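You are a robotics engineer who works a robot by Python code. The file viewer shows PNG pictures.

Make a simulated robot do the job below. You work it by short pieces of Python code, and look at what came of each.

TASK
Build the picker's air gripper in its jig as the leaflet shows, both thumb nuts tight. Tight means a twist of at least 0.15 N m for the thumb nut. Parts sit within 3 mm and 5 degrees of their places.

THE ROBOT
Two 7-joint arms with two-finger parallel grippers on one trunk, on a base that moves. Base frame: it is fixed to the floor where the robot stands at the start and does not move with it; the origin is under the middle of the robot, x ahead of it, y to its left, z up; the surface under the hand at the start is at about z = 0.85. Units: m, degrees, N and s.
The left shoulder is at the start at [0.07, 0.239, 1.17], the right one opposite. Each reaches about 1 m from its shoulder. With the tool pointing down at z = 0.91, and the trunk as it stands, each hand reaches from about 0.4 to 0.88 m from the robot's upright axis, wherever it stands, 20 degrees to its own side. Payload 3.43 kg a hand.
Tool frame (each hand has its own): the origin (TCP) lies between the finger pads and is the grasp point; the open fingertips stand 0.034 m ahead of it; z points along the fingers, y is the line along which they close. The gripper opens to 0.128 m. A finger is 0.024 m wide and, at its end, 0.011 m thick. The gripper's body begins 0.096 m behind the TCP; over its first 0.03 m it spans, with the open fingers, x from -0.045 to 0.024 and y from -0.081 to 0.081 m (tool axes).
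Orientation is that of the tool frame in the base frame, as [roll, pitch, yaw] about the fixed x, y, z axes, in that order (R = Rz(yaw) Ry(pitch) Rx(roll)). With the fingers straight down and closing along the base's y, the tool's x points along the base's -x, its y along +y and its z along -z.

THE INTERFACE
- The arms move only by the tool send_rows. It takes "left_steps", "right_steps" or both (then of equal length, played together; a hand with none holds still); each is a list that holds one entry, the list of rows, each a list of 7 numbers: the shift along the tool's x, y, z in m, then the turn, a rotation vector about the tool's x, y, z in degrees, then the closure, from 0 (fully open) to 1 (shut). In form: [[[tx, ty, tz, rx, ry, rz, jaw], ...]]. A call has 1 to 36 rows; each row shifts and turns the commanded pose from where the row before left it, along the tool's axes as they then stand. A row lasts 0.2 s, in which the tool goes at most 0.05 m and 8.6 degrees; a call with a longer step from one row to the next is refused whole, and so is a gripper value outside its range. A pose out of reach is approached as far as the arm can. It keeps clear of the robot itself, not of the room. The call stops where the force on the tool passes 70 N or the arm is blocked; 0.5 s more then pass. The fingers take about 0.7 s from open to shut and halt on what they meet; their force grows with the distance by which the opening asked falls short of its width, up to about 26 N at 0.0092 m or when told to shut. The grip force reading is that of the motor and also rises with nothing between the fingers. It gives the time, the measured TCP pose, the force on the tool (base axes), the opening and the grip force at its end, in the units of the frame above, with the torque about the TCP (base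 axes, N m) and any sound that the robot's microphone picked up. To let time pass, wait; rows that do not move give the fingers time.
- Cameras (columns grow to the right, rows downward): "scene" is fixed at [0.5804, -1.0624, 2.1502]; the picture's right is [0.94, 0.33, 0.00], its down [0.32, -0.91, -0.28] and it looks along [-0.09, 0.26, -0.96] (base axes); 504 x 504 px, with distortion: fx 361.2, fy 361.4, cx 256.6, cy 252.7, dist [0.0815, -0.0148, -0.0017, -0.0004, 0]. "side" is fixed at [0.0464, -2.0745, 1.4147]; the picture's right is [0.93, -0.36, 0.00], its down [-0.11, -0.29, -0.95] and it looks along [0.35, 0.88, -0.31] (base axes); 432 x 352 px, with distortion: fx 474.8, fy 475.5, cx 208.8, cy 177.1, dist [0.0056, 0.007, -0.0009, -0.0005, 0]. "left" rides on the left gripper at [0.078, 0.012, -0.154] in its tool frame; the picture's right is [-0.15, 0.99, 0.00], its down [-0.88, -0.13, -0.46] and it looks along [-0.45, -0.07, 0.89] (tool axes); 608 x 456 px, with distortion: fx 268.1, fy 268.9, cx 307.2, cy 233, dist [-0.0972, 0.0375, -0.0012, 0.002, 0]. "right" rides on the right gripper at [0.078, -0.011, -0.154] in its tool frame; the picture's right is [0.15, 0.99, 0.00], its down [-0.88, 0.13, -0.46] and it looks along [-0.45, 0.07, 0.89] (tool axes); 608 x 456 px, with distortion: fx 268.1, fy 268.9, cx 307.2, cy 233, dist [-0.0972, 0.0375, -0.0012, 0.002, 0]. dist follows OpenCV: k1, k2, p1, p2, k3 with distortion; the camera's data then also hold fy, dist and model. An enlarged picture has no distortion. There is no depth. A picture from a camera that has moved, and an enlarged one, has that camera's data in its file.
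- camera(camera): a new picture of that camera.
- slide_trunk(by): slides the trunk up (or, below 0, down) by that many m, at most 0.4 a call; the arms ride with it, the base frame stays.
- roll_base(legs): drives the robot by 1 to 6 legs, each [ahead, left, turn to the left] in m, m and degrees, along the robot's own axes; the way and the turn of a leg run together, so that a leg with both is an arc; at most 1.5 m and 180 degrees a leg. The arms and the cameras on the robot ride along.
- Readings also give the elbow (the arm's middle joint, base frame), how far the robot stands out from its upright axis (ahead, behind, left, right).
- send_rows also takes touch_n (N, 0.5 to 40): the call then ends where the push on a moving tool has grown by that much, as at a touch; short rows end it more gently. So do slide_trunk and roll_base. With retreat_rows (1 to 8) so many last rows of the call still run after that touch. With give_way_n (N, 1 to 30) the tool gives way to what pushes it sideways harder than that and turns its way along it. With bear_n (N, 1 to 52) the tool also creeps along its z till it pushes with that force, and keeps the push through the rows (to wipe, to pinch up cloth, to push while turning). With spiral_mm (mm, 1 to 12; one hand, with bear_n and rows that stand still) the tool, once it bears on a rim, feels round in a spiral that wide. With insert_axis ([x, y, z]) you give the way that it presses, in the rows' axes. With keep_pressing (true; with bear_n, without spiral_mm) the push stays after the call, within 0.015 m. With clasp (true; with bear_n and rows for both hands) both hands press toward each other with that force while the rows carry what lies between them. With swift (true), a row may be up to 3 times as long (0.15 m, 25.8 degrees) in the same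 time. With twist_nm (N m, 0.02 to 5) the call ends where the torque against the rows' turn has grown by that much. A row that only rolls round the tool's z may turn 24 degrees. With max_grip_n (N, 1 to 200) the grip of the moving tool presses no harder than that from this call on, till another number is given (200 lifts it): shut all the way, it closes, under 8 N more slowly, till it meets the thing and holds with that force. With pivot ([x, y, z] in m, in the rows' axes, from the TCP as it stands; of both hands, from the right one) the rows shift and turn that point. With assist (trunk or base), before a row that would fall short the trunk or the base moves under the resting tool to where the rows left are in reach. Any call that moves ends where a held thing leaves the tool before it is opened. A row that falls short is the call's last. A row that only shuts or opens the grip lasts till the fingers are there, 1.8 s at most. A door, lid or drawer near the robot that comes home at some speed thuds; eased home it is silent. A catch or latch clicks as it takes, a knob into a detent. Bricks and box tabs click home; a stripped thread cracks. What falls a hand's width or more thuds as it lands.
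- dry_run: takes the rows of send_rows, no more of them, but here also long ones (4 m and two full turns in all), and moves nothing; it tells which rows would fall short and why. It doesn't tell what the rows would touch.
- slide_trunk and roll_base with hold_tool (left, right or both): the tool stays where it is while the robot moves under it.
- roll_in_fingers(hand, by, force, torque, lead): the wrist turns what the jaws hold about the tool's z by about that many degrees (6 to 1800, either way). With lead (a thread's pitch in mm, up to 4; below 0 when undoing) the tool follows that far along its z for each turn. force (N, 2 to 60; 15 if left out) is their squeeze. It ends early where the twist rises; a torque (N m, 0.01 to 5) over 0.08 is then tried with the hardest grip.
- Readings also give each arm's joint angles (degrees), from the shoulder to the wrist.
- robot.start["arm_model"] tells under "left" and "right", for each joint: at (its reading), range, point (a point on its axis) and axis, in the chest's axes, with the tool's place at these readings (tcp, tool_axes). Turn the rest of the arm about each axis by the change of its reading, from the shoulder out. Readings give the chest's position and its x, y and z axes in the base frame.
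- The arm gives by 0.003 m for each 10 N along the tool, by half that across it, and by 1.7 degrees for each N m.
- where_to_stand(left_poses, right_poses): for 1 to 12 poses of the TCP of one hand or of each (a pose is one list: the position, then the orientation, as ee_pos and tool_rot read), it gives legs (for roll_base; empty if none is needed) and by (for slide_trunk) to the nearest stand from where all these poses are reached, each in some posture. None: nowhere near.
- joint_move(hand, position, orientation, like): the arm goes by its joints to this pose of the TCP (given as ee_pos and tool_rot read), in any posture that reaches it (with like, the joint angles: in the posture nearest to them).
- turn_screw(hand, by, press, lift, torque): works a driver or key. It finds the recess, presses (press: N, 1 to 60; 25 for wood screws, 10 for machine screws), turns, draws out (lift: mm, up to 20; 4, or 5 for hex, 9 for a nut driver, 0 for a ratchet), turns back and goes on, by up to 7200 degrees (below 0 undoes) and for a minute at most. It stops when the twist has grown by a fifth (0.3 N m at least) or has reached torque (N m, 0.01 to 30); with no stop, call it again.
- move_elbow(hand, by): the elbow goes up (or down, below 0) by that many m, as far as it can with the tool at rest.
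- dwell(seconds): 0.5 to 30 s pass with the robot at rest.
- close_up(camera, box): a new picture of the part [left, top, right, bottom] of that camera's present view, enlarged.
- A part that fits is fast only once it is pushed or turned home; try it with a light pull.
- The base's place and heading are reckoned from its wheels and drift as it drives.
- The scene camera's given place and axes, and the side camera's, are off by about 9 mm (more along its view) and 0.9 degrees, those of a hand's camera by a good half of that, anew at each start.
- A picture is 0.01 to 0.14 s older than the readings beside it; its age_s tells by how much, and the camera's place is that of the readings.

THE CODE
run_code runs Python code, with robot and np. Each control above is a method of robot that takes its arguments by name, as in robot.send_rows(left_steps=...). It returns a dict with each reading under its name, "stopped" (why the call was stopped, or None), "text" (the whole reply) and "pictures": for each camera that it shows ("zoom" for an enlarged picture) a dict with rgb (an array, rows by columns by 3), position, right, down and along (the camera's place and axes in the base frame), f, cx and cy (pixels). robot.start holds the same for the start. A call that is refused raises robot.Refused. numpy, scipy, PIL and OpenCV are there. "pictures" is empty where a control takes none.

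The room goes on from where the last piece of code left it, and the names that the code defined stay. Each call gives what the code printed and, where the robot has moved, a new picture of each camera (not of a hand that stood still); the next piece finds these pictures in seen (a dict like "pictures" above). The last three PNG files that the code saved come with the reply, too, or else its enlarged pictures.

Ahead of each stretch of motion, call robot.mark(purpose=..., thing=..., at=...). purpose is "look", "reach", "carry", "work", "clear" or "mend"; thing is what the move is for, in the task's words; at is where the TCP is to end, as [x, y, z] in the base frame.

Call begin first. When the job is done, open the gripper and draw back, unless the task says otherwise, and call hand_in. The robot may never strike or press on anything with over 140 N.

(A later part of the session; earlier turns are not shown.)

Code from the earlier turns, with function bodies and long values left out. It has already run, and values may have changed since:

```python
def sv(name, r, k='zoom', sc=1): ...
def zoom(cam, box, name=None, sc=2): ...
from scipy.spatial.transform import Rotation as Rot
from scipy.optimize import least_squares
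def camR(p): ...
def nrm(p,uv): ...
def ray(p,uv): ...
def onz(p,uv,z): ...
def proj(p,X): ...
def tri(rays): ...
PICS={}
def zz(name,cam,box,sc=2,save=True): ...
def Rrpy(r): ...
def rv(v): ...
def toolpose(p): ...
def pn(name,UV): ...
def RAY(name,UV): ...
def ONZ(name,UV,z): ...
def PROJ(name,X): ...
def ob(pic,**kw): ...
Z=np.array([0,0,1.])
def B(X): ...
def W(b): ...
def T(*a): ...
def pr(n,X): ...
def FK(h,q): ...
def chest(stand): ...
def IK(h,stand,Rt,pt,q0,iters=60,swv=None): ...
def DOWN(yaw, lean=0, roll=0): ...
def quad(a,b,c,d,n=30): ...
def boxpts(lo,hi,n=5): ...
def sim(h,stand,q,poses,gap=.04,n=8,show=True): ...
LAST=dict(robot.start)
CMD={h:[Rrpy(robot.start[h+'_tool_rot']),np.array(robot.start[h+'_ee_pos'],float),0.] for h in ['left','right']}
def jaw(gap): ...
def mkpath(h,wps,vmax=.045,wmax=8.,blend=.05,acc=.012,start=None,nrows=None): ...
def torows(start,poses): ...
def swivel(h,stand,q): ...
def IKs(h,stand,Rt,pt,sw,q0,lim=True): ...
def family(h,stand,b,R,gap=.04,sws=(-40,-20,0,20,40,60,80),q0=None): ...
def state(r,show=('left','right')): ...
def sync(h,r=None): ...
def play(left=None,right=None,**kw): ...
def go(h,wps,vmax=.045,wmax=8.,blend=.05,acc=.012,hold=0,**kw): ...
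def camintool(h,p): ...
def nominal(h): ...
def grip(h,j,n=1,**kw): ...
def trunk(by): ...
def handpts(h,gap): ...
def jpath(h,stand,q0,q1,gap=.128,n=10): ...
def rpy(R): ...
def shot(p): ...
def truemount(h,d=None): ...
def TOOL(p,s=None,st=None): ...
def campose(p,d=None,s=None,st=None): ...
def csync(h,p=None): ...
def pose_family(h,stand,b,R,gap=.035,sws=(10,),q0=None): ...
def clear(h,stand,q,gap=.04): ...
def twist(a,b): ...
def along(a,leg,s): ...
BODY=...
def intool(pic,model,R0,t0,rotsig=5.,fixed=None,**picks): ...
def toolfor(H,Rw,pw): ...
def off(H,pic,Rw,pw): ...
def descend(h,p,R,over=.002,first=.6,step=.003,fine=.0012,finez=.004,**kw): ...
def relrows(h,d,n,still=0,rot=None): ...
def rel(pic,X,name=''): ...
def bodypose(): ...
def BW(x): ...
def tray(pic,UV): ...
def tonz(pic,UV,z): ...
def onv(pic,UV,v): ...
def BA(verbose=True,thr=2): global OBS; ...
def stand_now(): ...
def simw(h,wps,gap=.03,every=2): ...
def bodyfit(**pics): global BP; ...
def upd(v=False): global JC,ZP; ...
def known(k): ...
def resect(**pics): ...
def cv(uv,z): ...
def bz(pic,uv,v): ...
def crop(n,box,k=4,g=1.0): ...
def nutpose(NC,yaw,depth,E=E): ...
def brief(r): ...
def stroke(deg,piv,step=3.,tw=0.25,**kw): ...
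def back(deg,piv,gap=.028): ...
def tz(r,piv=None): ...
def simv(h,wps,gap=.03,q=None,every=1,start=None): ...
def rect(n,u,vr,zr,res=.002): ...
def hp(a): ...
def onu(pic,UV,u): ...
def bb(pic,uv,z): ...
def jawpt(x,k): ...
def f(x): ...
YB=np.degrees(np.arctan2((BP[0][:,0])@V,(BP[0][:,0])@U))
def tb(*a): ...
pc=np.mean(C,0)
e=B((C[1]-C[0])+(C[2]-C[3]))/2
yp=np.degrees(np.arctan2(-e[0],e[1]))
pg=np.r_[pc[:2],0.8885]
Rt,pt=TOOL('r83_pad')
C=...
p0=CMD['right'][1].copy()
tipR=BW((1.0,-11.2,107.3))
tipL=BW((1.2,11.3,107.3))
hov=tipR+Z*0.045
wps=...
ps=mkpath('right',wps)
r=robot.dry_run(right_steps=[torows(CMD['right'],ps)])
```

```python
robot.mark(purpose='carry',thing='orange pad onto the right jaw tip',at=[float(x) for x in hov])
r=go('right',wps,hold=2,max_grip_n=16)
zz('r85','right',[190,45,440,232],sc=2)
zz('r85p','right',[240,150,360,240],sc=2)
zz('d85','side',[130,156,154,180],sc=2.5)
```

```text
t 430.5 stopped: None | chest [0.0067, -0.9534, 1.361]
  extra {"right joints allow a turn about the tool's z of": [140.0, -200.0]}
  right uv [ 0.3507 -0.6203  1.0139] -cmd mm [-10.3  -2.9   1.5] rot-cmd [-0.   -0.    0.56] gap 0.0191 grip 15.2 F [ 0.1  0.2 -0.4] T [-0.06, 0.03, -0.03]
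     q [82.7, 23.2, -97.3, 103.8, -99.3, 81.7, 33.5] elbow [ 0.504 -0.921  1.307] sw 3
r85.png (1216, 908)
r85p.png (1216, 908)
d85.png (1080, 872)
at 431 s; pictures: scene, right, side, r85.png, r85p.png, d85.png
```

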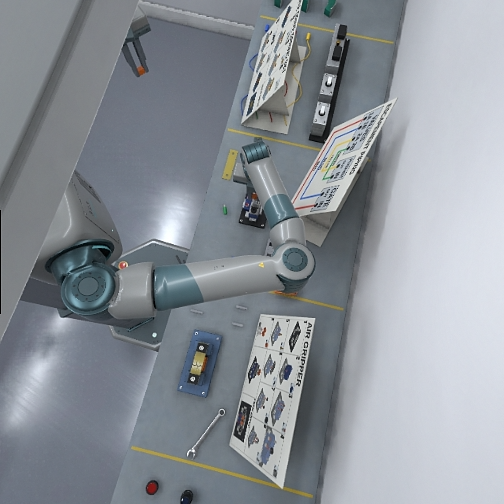

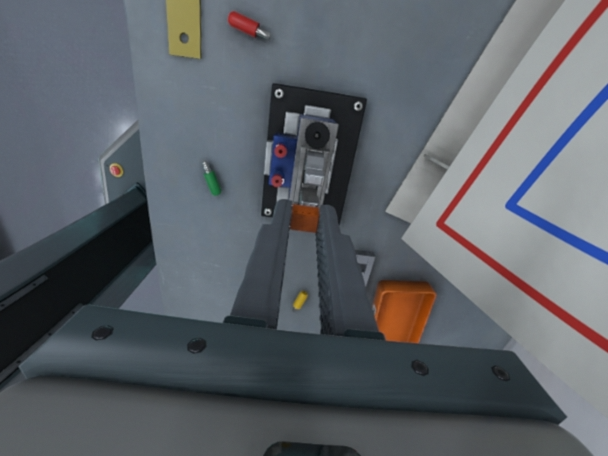

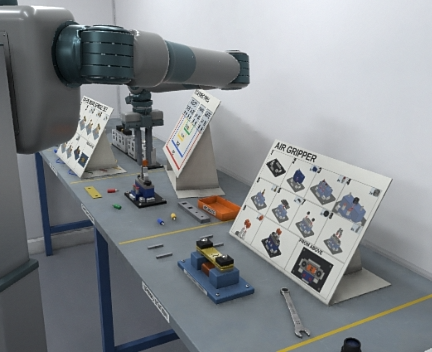

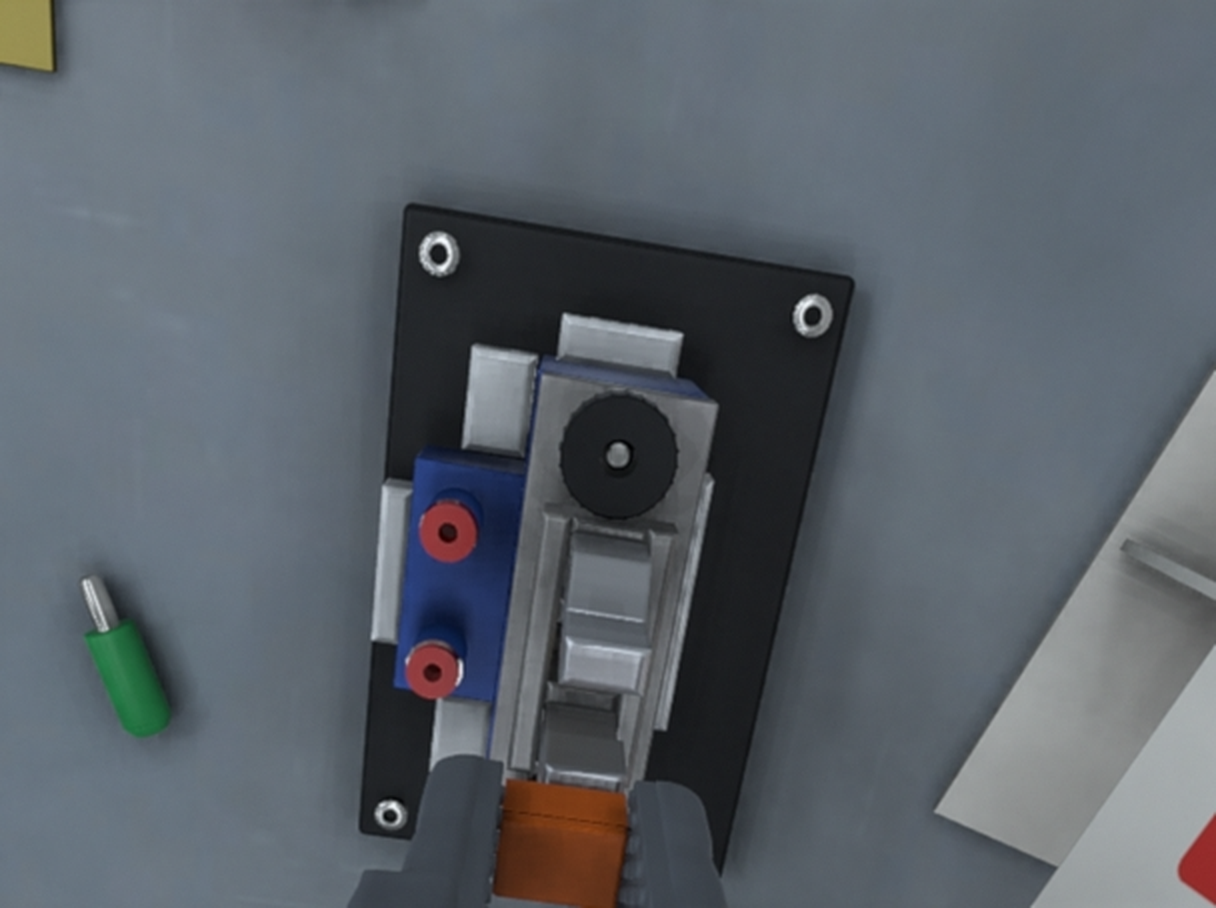

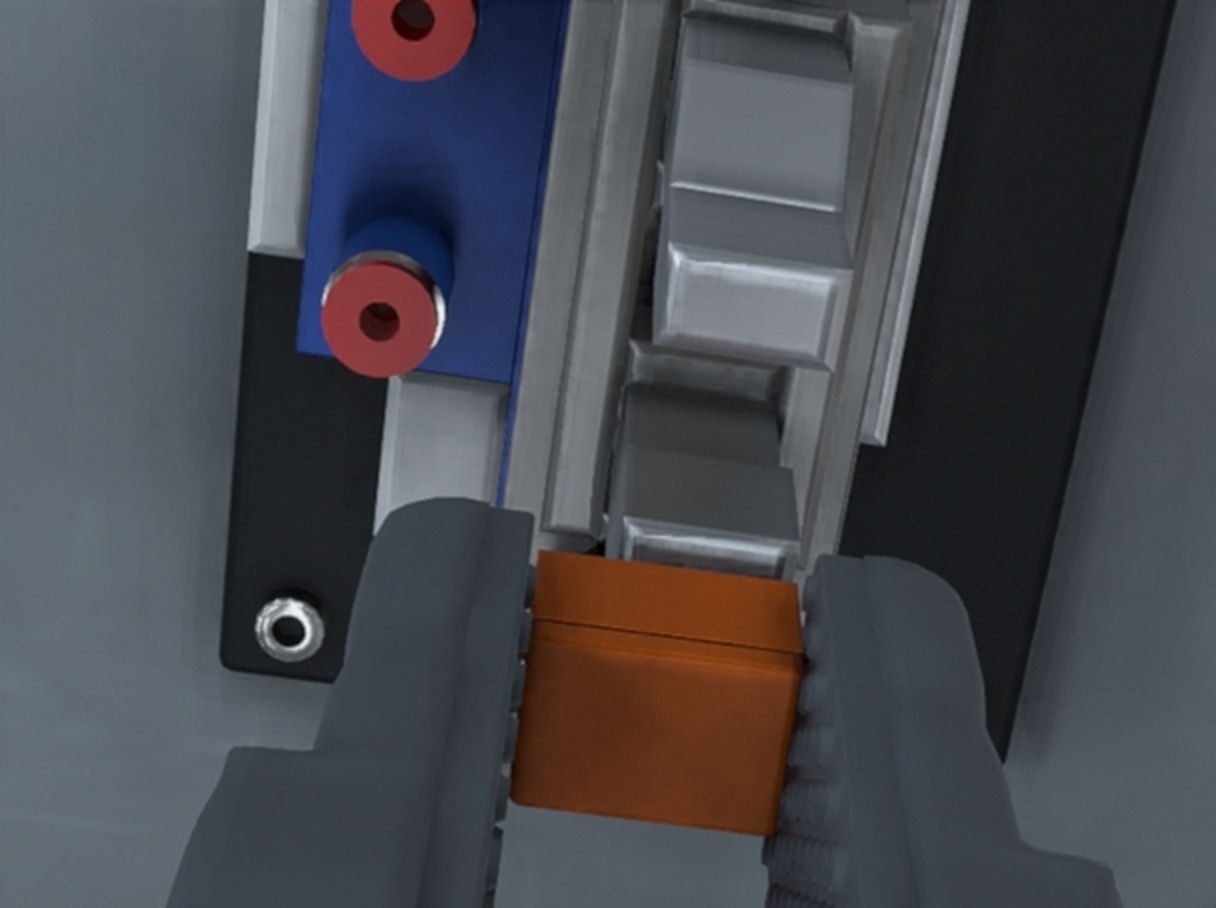

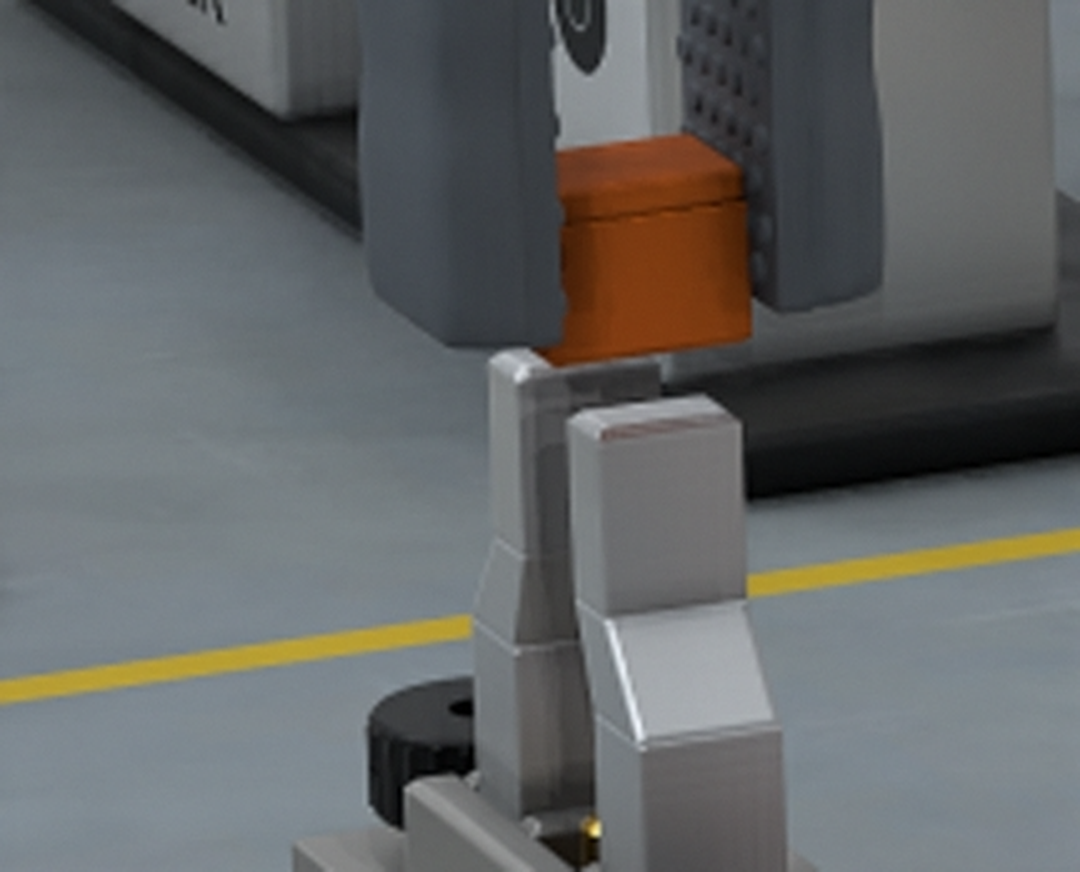

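```python
for k in ['jFL','jBL','jBR','jFR','F_L','F_R','stL','bTFL','bTFR','bPL','bPR']:
    print(k,np.round(PROJ('r85',known(k)),1),np.round(PROJ('r85p',known(k)),1))
print(BODY)
```

```text
jFL [436.6 254.8] [ 387.9 -585.1]
jBL [810.6 316.1] [1197.7 -452.4]
jBR [696.5 859.8] [950.6 724.6]
jFR [389.6 819.1] [286.4 636.4]
F_L [446.1 538.9] [408.7  30. ]
F_R [431.4 679. ] [376.8 333.3]
stL [616.5 460. ] [ 777.5 -140.9]
bTFL [537.2 375.8] [ 605.7 -323.2]
bTFR [477.6 833.5] [476.8 667.6]
bPL [414.8 464.4] [ 340.9 -131.5]
bPR [394.  692.7] [295.8 362.9]
{'stL': (0, 37.95, 60), 'stR': (0, -37.95, 60), 'bore': (0, 0, 42.9), 'hL': (-31.2, 14.97, 21.05), 'hR': (-31.2, -14.97, 21.05), 'bTFL': (-16.83, 48.7, 42.9), 'bTBL': (16.83, 48.7, 42.9), 'bTFR': (-16.83, -48.7, 42.9), 'bTBR': (16.83, -48.7, 42.9), 'bPL': (-40.8, 25.7, 21.05), 'bPR': (-40.8, -25.7, 21.05), 'bBFL': (-16.83, 48.7, 0), 'bBFR': (-16.83, -48.7, 0), 'bPBL': (-40.8, 25.7, 0), 'bPBR': (-40.8, -25.7, 0), 'F_L': (-31.1, 15.0, 40.4), 'F_R': (-31.1, -15.0, 40.4)}
at 431 s; pictures: none, as the robot has not moved
```

```python
resect(r85=dict(jFL=(439,254),jBL=(812,316),jFR=(390,815),F_L=(448,531),stL=(618,455),bPL=(417,461)),r85p=dict(jFR=(289,628),F_R=(379,320),F_L=(412,18),bPR=(298,351)))
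a=crop('r85p',(500,220,880,680),k=3); a.save('c1.png')
b=crop('d85',(470,120,780,480),k=3,g=.8); b.save('c2.png')
```

```text
resect [ 0.1 -1.1  1.7] [0.19 0.1  0.15] rms 0.76 max 1.8
at 431 s; pictures: c1.png, c2.png
```

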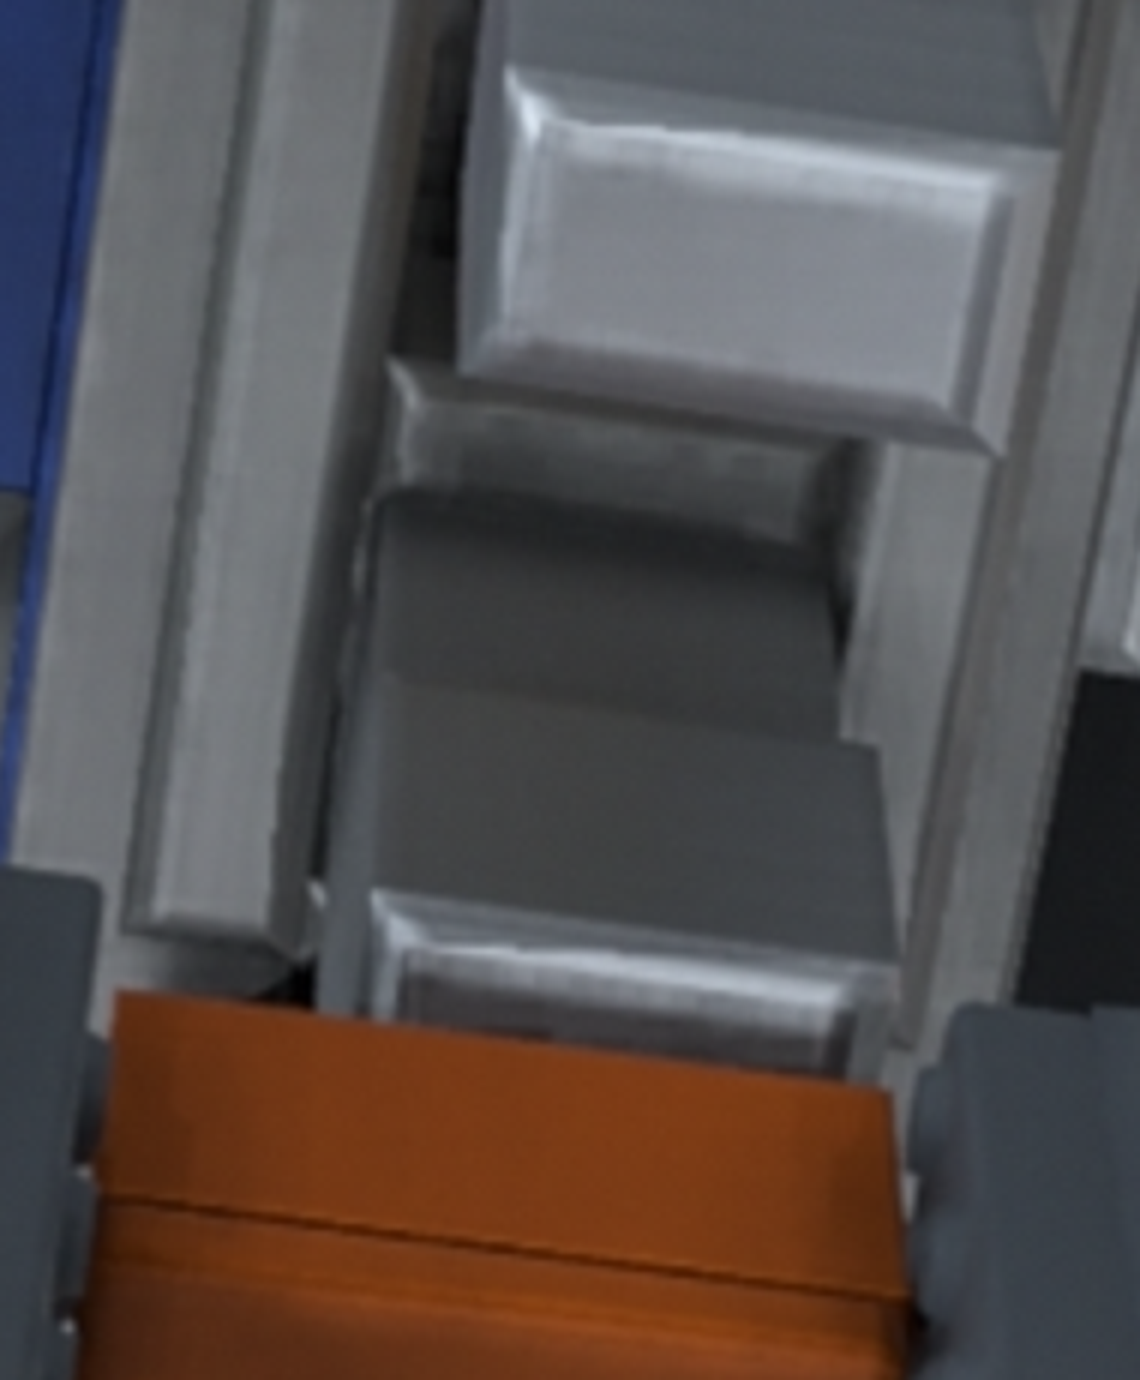

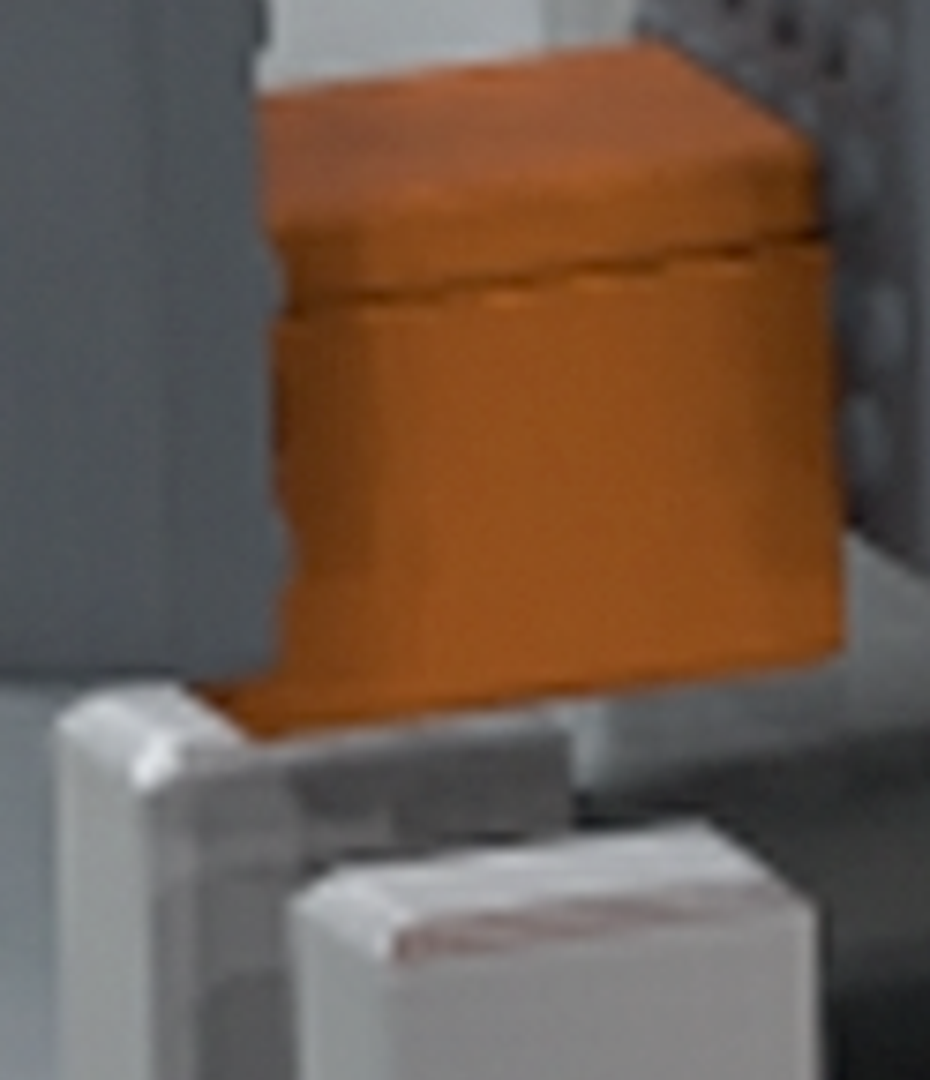

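```python
H=lambda x,y:(500+(x+.5)/3-.5,220+(y+.5)/3-.5); S=lambda x,y:(470+(x+.5)/3-.5,120+(y+.5)/3-.5)
print('R -u+v',tb('r85p',H(372,892),'d85',S(292,908)))
print('L -u+v',tb('r85p',H(508,68),'d85',S(55,722)))
print('L -u-v',tb('r85p',H(462,372),'d85',S(145,790)))
print('L +u-v',tb('r85p',H(1000,455),'d85',S(570,735)))
for z in (106.1,):
    print('R +u+v',bb('r85p',H(895,968),z),'R -u+v',bb('r85p',H(372,892),z),'L',[bb('r85p',H(*p),z) for p in [(508,68),(1058,150),(1000,455),(462,372)]])
def boxfit(obs,c0,dims=(19.5,13.5,16),free=False):
    # obs: (pic,(sx,sy,zmm or 'top'),uv); c0: bottom centre in body frame
    def f(x):
        R=rv(x[3:6]); d=np.array(dims)+x[6:9]; out=[]
        for pc,(sx,sy,sz),uv in obs:
            X=x[:3]+R@np.array([sx*d[0]/2,sy*d[1]/2,sz*d[2]])
            out+=list((PROJ(pc,BW(X))-uv)/1.5)
        return np.r_[out,np.degrees(x[3:6])/2,x[6:9]/(.5 if free else .02)]
    s=least_squares(f,np.r_[c0,np.zeros(6)],x_scale=np.r_[1,1,1,.02,.02,.02,1,1,1]); 
    print('centre',s.x[:3].round(2),'rot',np.degrees(s.x[3:6]).round(2),'dims',(np.array(dims)+s.x[6:9]).round(2),'res',(s.fun[:-6]*1.5).round(1)); return s.x
obs=[('r85p',(1,1,0),H(890,1092)),('r85p',(-1,1,0),H(117,992)),('r85p',(1,-1,1),(775,835)),('r85p',(-1,-1,1),(511,802)),
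     ('d85',(1,-1,0),S(843,655)),('d85',(-1,-1,0),S(250,742)),('d85',(1,1,1),S(665,38)),('d85',(1,-1,1),S(822,143))]
x=boxfit(obs,(0,-11,115)); x=boxfit(obs,(0,-11,115),free=True)
Rt,tt=TOOL('r85p'); print('tcp',((tt-BP[1])@BP[0]*1000).round(2),'tool rot vs target',B(np.degrees(Rot.from_matrix(Rt@DOWN(-90+YB).T).as_rotvec())).round(2))
```

```text
R -u+v (array([ -6.08,  -7.57, 105.98]), array([0.2, 0.2]))
L -u+v (array([ -5.87,  14.52, 106.24]), array([0.1, 0.1]))
L -u-v (array([ -5.8 ,   6.6 , 106.06]), array([0.1, 0.1]))
L +u-v (array([  8.08,   6.57, 105.99]), array([0.1, 0.1]))
R +u+v [  7.9  -7.5 106.1] R -u+v [ -5.9  -7.6 106.1] L [array([ -5.8,  14.4, 106.1]), array([  8.2,  14.5, 106.1]), array([  8.1,   6.6, 106.1]), array([ -5.7,   6.6, 106.1])]
centre [ -2.33 -14.1  115.67] rot [-0.38 -0.01  1.14] dims [19.49 13.49 16.  ] res [-1.3 -1.9 -0.2 -1.6 -0.6  0.1 -4.2  0.2  3.5 -1.7  0.9 -2.3  1.1  2.   3.2  0.4]
centre [ -2.3  -13.95 115.55] rot [ 0.7  -0.02  1.23] dims [19.29 13.   16.3 ] res [-2.4 -1.1  1.3 -0.1 -1.2 -1.  -2.2 -0.2  1.3 -0.2  1.  -0.9  1.7 -0.1  2.1 -0.4]
tcp [ -2.24 -15.22 153.56] tool rot vs target [0.35 0.06 0.43]
at 431 s; pictures: none, as the robot has not moved
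```

```python
csync('right','r85p'); CMD['right'][2]=1.0
R0,p0,_=CMD['right']
p1=p0+BP[0]@np.array([3.25,2.45,-5.3])/1000; R1=rv(Z*np.radians(-0.85))@R0
robot.mark(purpose='carry',thing='orange pad onto the right jaw tip',at=[float(x) for x in p1-Z*0.016])
r=go('right',[(p1,R1,1.0)],vmax=.003,acc=.002,hold=2,touch_n=4)
zz('r86','right',[190,45,440,232],sc=2,save=False)
zz('r86p','right',[240,150,360,240],sc=2)
zz('d86','side',[130,156,154,180],sc=2.5)
```

```text
t 431.9 stopped: None | chest [0.0067, -0.9534, 1.361]
  extra {"right joints allow a turn about the tool's z of": [140.0, -200.0]}
  right uv [ 0.3566 -0.616   1.0073] -cmd mm [-4.4  2.9 -1.1] rot-cmd [-0.45 -0.06  0.09] gap 0.0191 grip 14.7 F [0.4 0.9 0.2] T [0.01, -0.01, 0.01]
     q [82.2, 23.1, -97.4, 102.5, -99.5, 81.3, 33.2] elbow [ 0.507 -0.918  1.3  ] sw 3
r86p.png (1216, 908)
d86.png (1080, 872)
at 432 s; pictures: scene, right, side, r86p.png, d86.png
```

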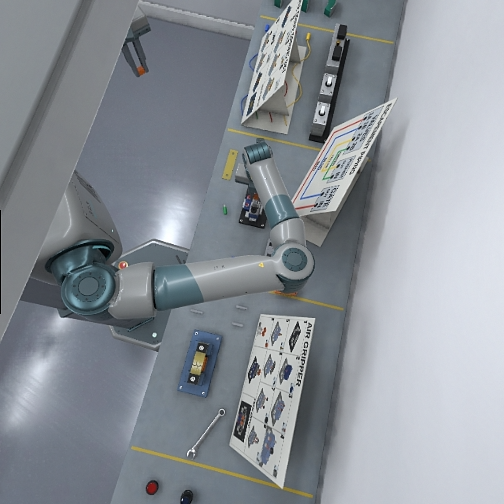

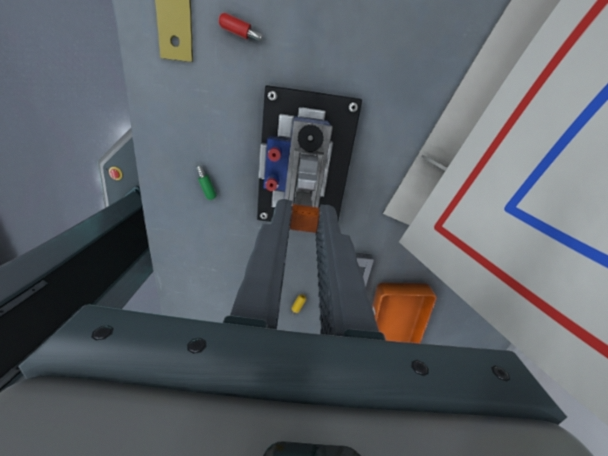

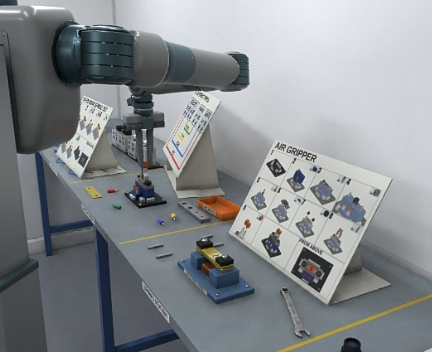

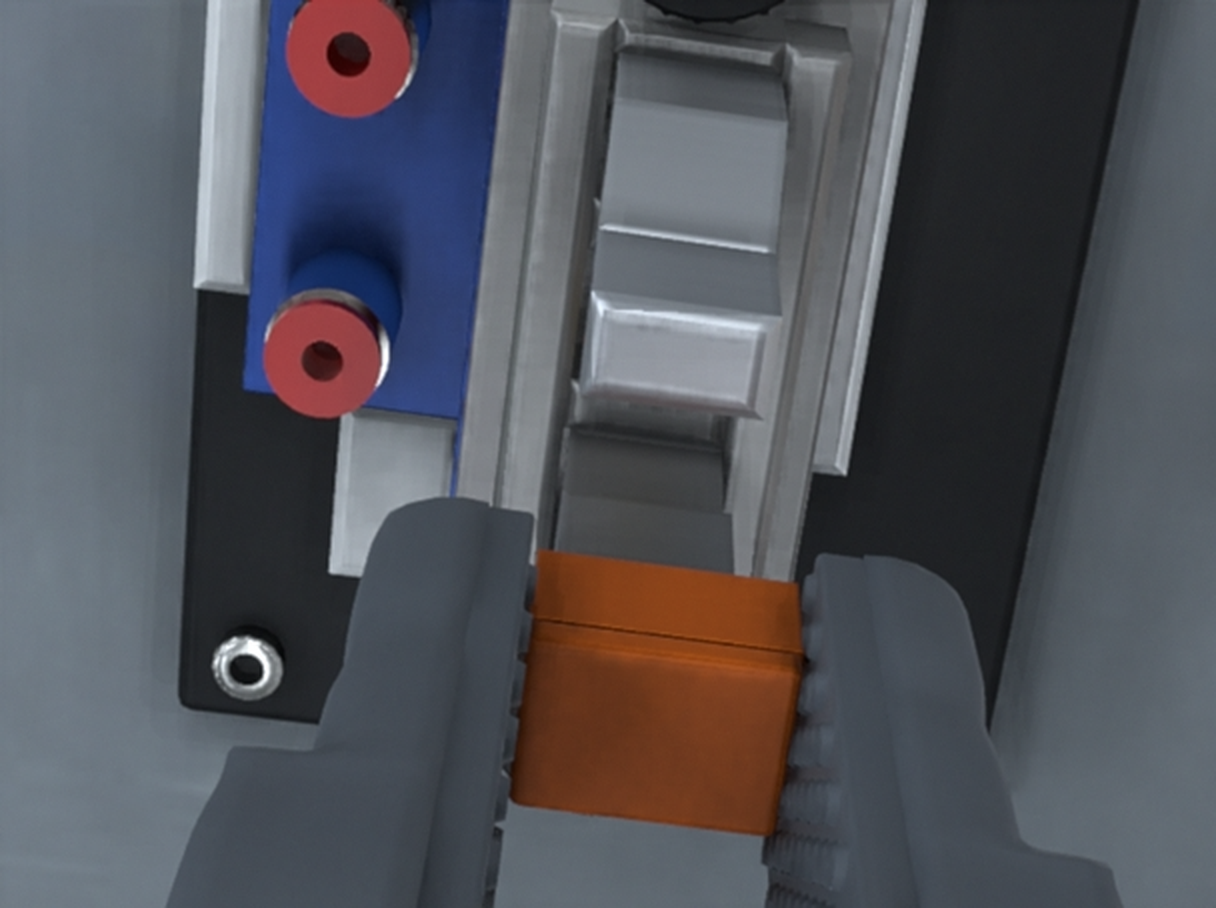

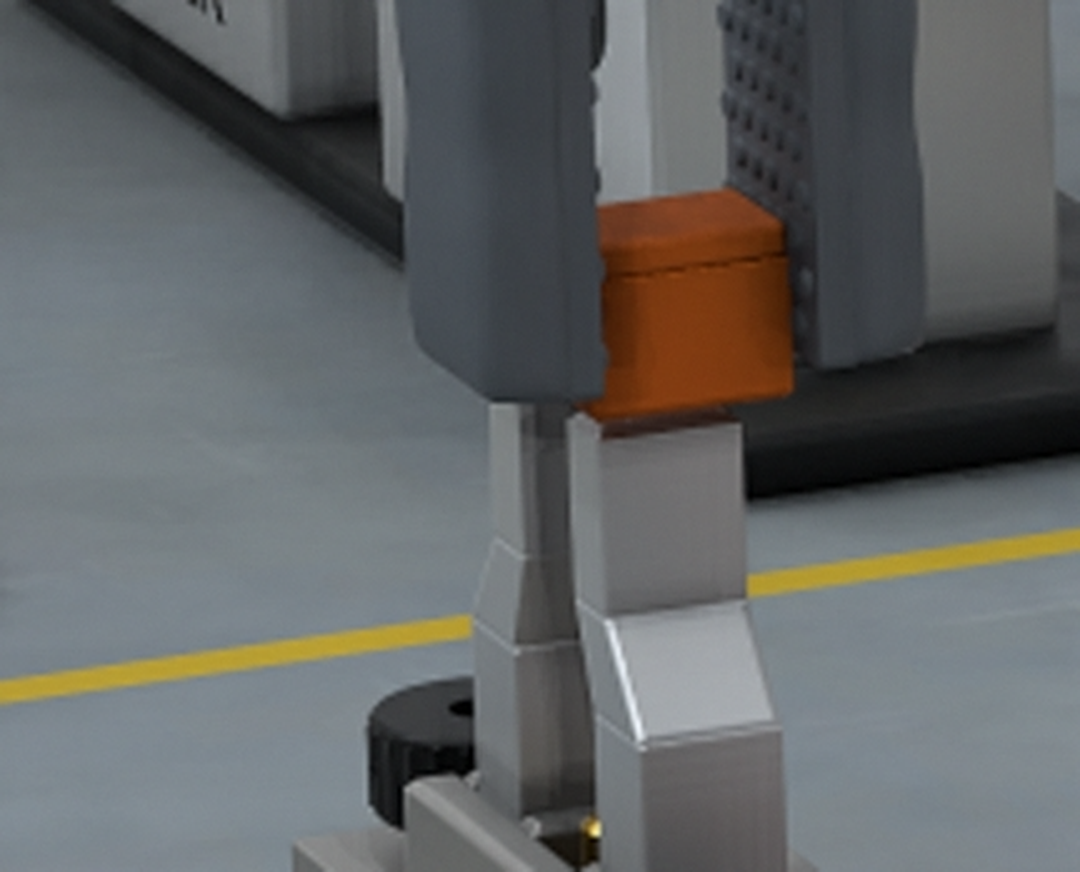

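```python
PICS['r86'] and sv('r86.png',PICS['r86'],sc=2)
b=crop('d86',(540,160,850,520),k=3,g=.8); b.save('c2.png')
a=crop('r86p',(500,260,880,680),k=3); a.save('c1.png')
```

```text
r86.png (1216, 908)
at 432 s; pictures: r86.png, c2.png, c1.png
```

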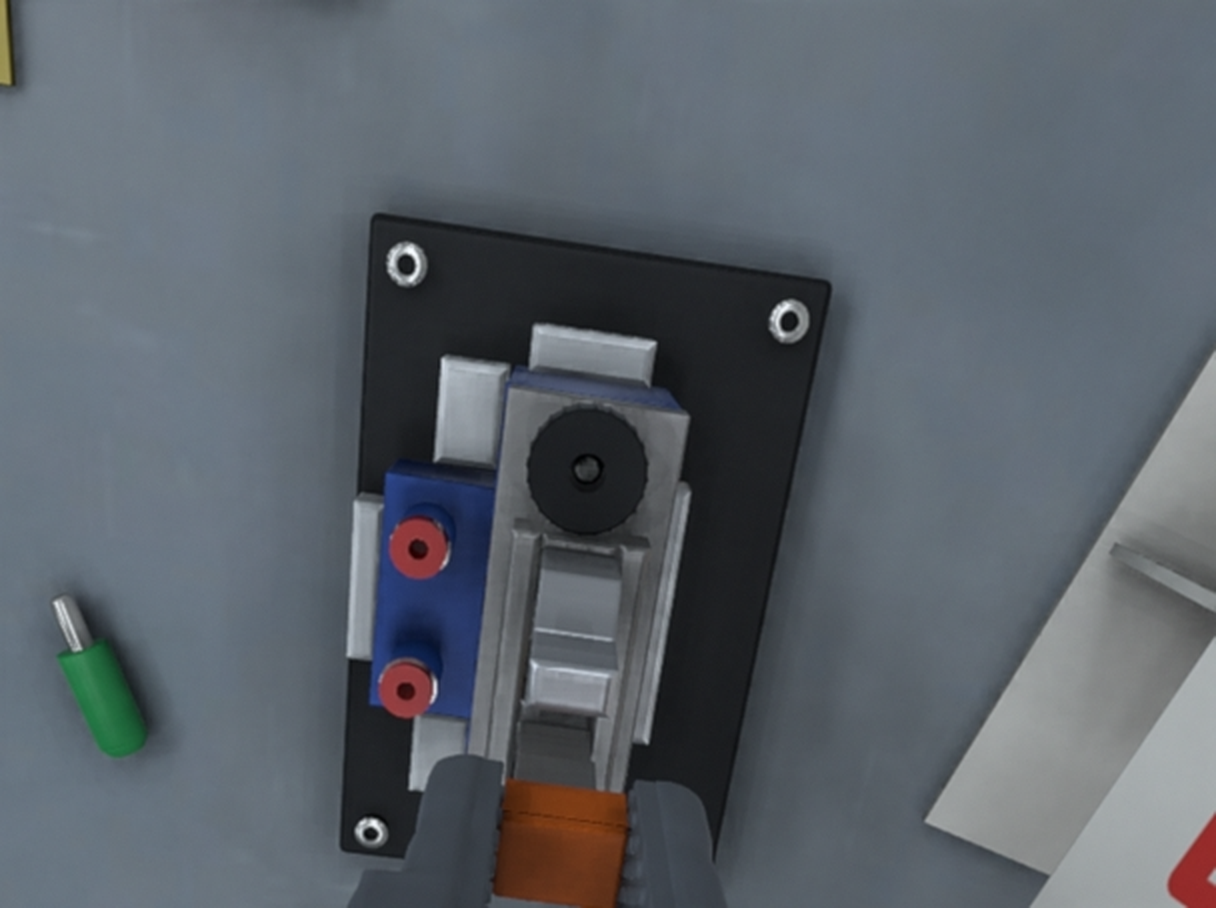

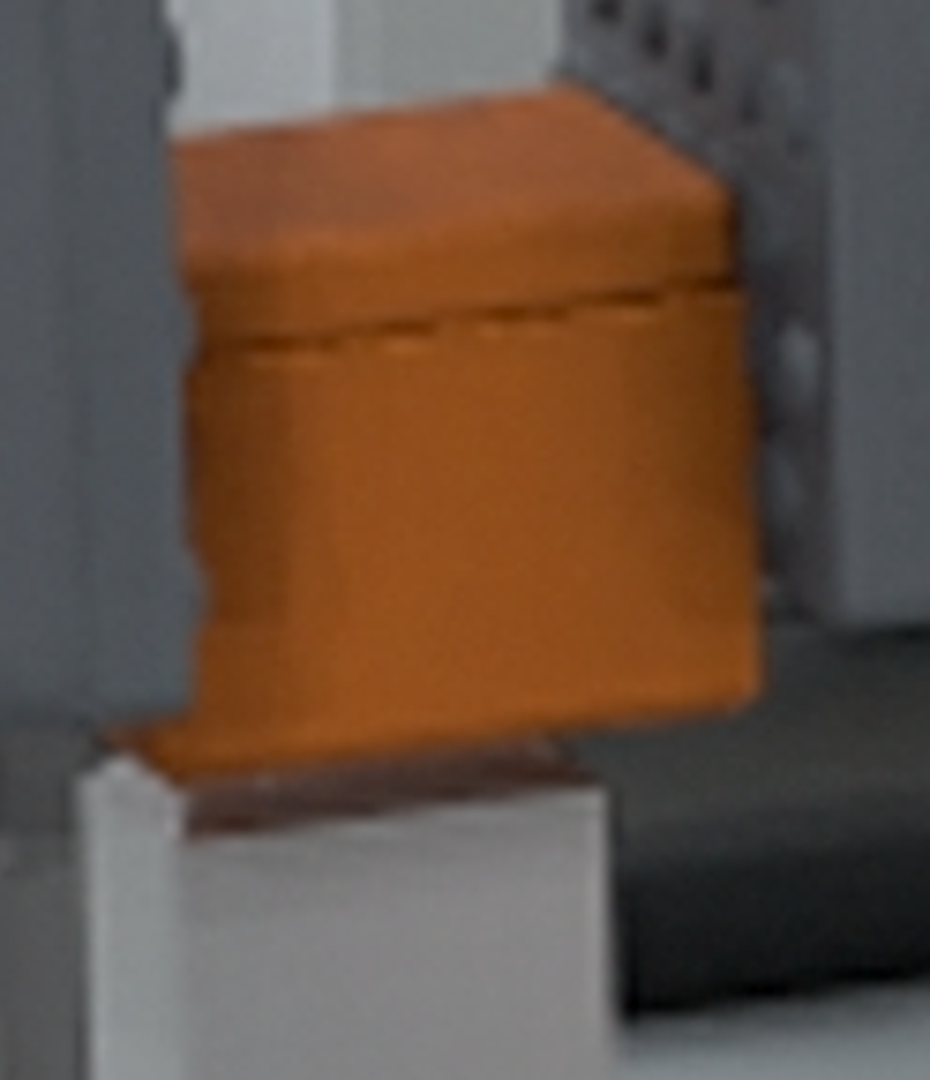

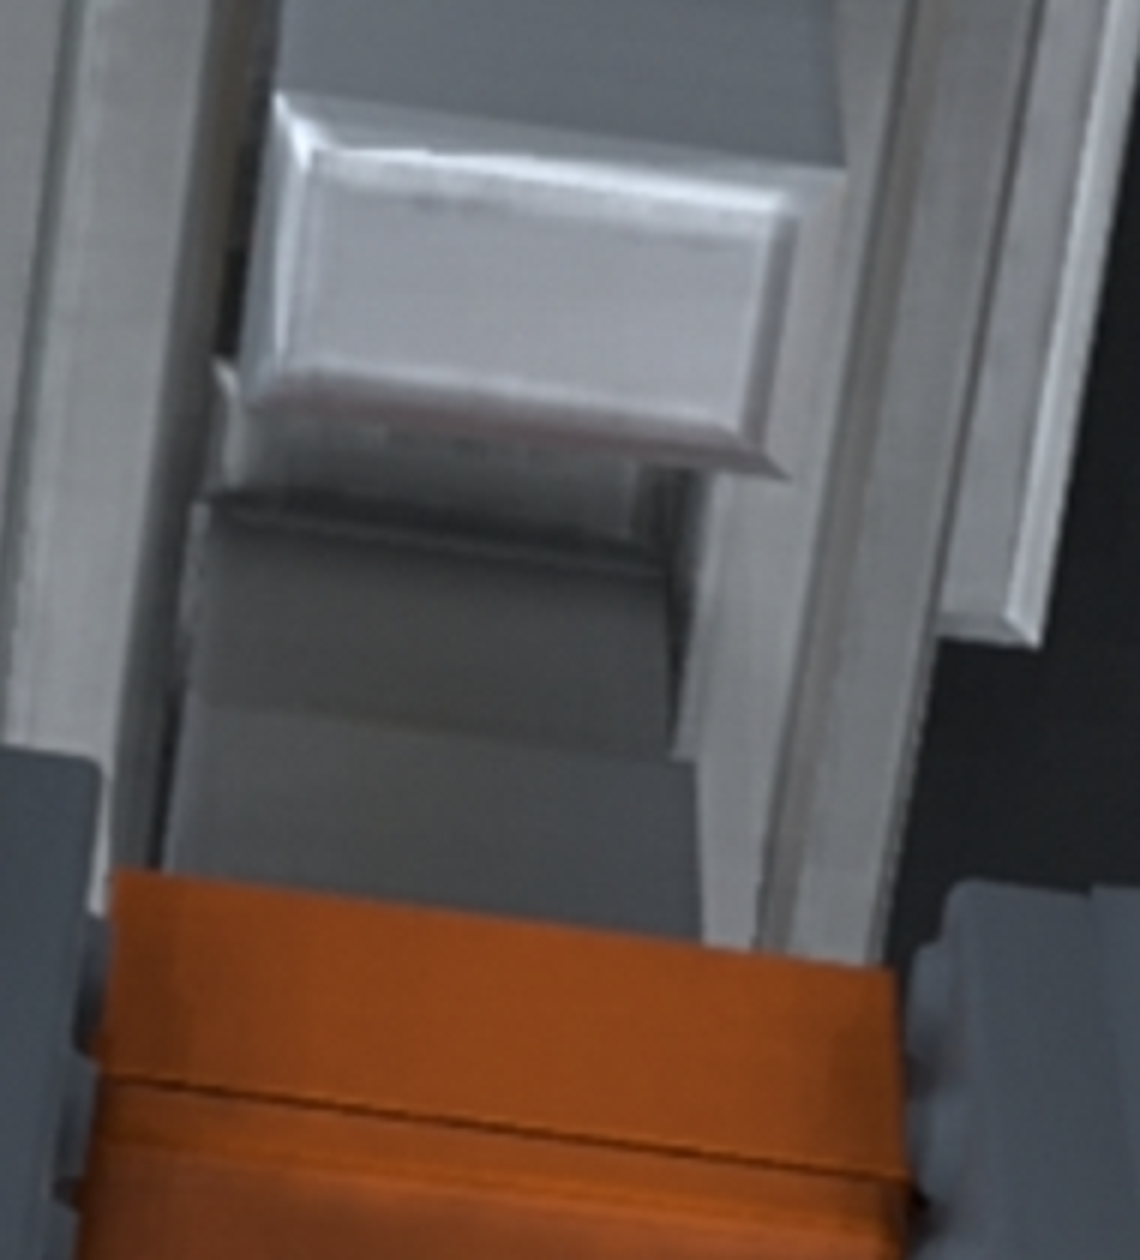

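```python
resect(r86=dict(jFL=(406,264),jBL=(789,321),jFR=(371,832),F_L=(418,548),stL=(587,469),bPL=(387,474)),r86p=dict(jFR=(247,667),F_R=(322,360),F_L=(348,54),bPR=(244,389)))
H=lambda x,y:(500+(x+.5)/3-.5,260+(y+.5)/3-.5); S=lambda x,y:(540+(x+.5)/3-.5,160+(y+.5)/3-.5)
print('L',[bb('r86p',H(*p),106.1) for p in [(275,92),(845,168),(788,476),(240,403)]])
obs=[('r86p',(1,1,0),H(893,970)),('r86p',(-1,1,0),H(115,870)),('r86p',(1,-1,1),(775,835)),('r86p',(-1,-1,1),(511,802)),
     ('d86',(1,-1,0),S(764,705)),('d86',(-1,-1,0),S(178,785)),('d86',(1,1,1),S(565,85)),('d86',(1,-1,1),S(738,188))]
x=boxfit(obs,(0,-11,110),dims=(19.3,13.1,16.2))
Rt,tt=TOOL('r86p'); print('tcp',((tt-BP[1])@BP[0]*1000).round(2),'tool rot vs target',B(np.degrees(Rot.from_matrix(Rt@DOWN(-90+YB).T).as_rotvec())).round(2))
print(tb('r86p',H(788,476),'d85',(660,365)))
```

```text
resect [-0.2 -1.4  1.1] [0.15 0.12 0.04] rms 0.81 max 1.5
L [array([ -5.9,  14.5, 106.1]), array([  8.1,  14.6, 106.1]), array([  7.9,   6.7, 106.1]), array([ -5.8,   6.7, 106.1])]
centre [  2.56 -11.37 108.94] rot [ 0.28 -0.85  1.29] dims [19.3 13.1 16.2] res [-2.6 -1.8  2.2  1.5 -0.7 -2.1 -2.3  0.6  0.6 -3.3 -0.9  1.5  4.7  0.3  0.3  0.1]
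tcp [  2.46 -12.51 146.88] tool rot vs target [ 0.18  0.03 -0.38]
(array([  7.97,   6.63, 105.92]), array([0.1, 0.1]))
at 432 s; pictures: none, as the robot has not moved
```

```python
csync('right','r86p'); CMD['right'][2]=1.0
R0,p0,_=CMD['right']
d=lambda a,b,c: p0+BP[0]@np.array([a,b,c])/1000
path=[[R0,d(-0.9,-0.1,-0.1),1.0],[R0,d(-1.5,-0.2,-0.4),1.0],[R0,d(-1.5,-0.2,-0.9),1.0]]+[[R0,d(-1.5,-0.2,-z),1.0] for z in (1.7,2.7,4,5.5,7,8.5,10,11.5,13,14.2,15.2)]
r=play(right=path,touch_n=5)
zz('r87p','right',[240,150,360,240],sc=2)
zz('d87','side',[130,156,154,180],sc=2.5)
```

```text
t 434.2 stopped: stopped in row 9 (right hand): the force on the tool changed by as much as was asked; the commanded pose now lies on the row's line, as far along as the tool got | chest [0.0066, -0.9536, 1.361]
  extra {"right joints allow a turn about the tool's z of": [140.0, -200.0], 'stopped in row 9 (right hand)': "the force on the tool changed by as much as was asked; the commanded pose now lies on the row's line, as far along as the tool got"}
  right uv [ 0.3547 -0.6182  1.0044] -cmd mm [-6.2  0.7 12.6] rot-cmd [-0.28 -0.03  0.04] gap 0.0191 grip 15.3 F [ 0.3 -1.4  0.1] T [0.0, 0.01, 0.01]
     q [81.8, 23.1, -97.5, 102.4, -99.9, 81.2, 33.3] elbow [ 0.503 -0.92   1.301] sw 3
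time: 434.2
left_ee_pos: [-0.0271, -0.3927, 1.2058]
left_tool_rot: [-179.9, -0.2, -35.2]
left_force: [0.1, -0.5, -0.3]
left_ft_torque: [0.0, -0.01, -0.01]
left_finger_gap: 0.0194
left_gripper_force: 5.9
left_joint angles: [98.3, 79.1, -82.9, 133.5, -78.5, 99.6, -27.9]
left_elbow: [-0.3625, -0.3844, 1.3843]
right_ee_pos: [0.4194, -0.5763, 1.0044]
right_tool_rot: [-180.0, 0.1, 95.4]
right_force: [0.5, -1.4, 0.1]
right_ft_torque: [0.0, 0.01, 0.01]
right_finger_gap: 0.0191
right_gripper_force: 15.3
right_joint angles: [81.8, 23.1, -97.5, 102.4, -99.9, 81.2, 33.3]
right_elbow: [0.599, -0.8604, 1.30
r87p.png (1216, 908)
d87.png (1080, 872)
at 434 s; pictures: scene, right, side, r87p.png, d87.png
```

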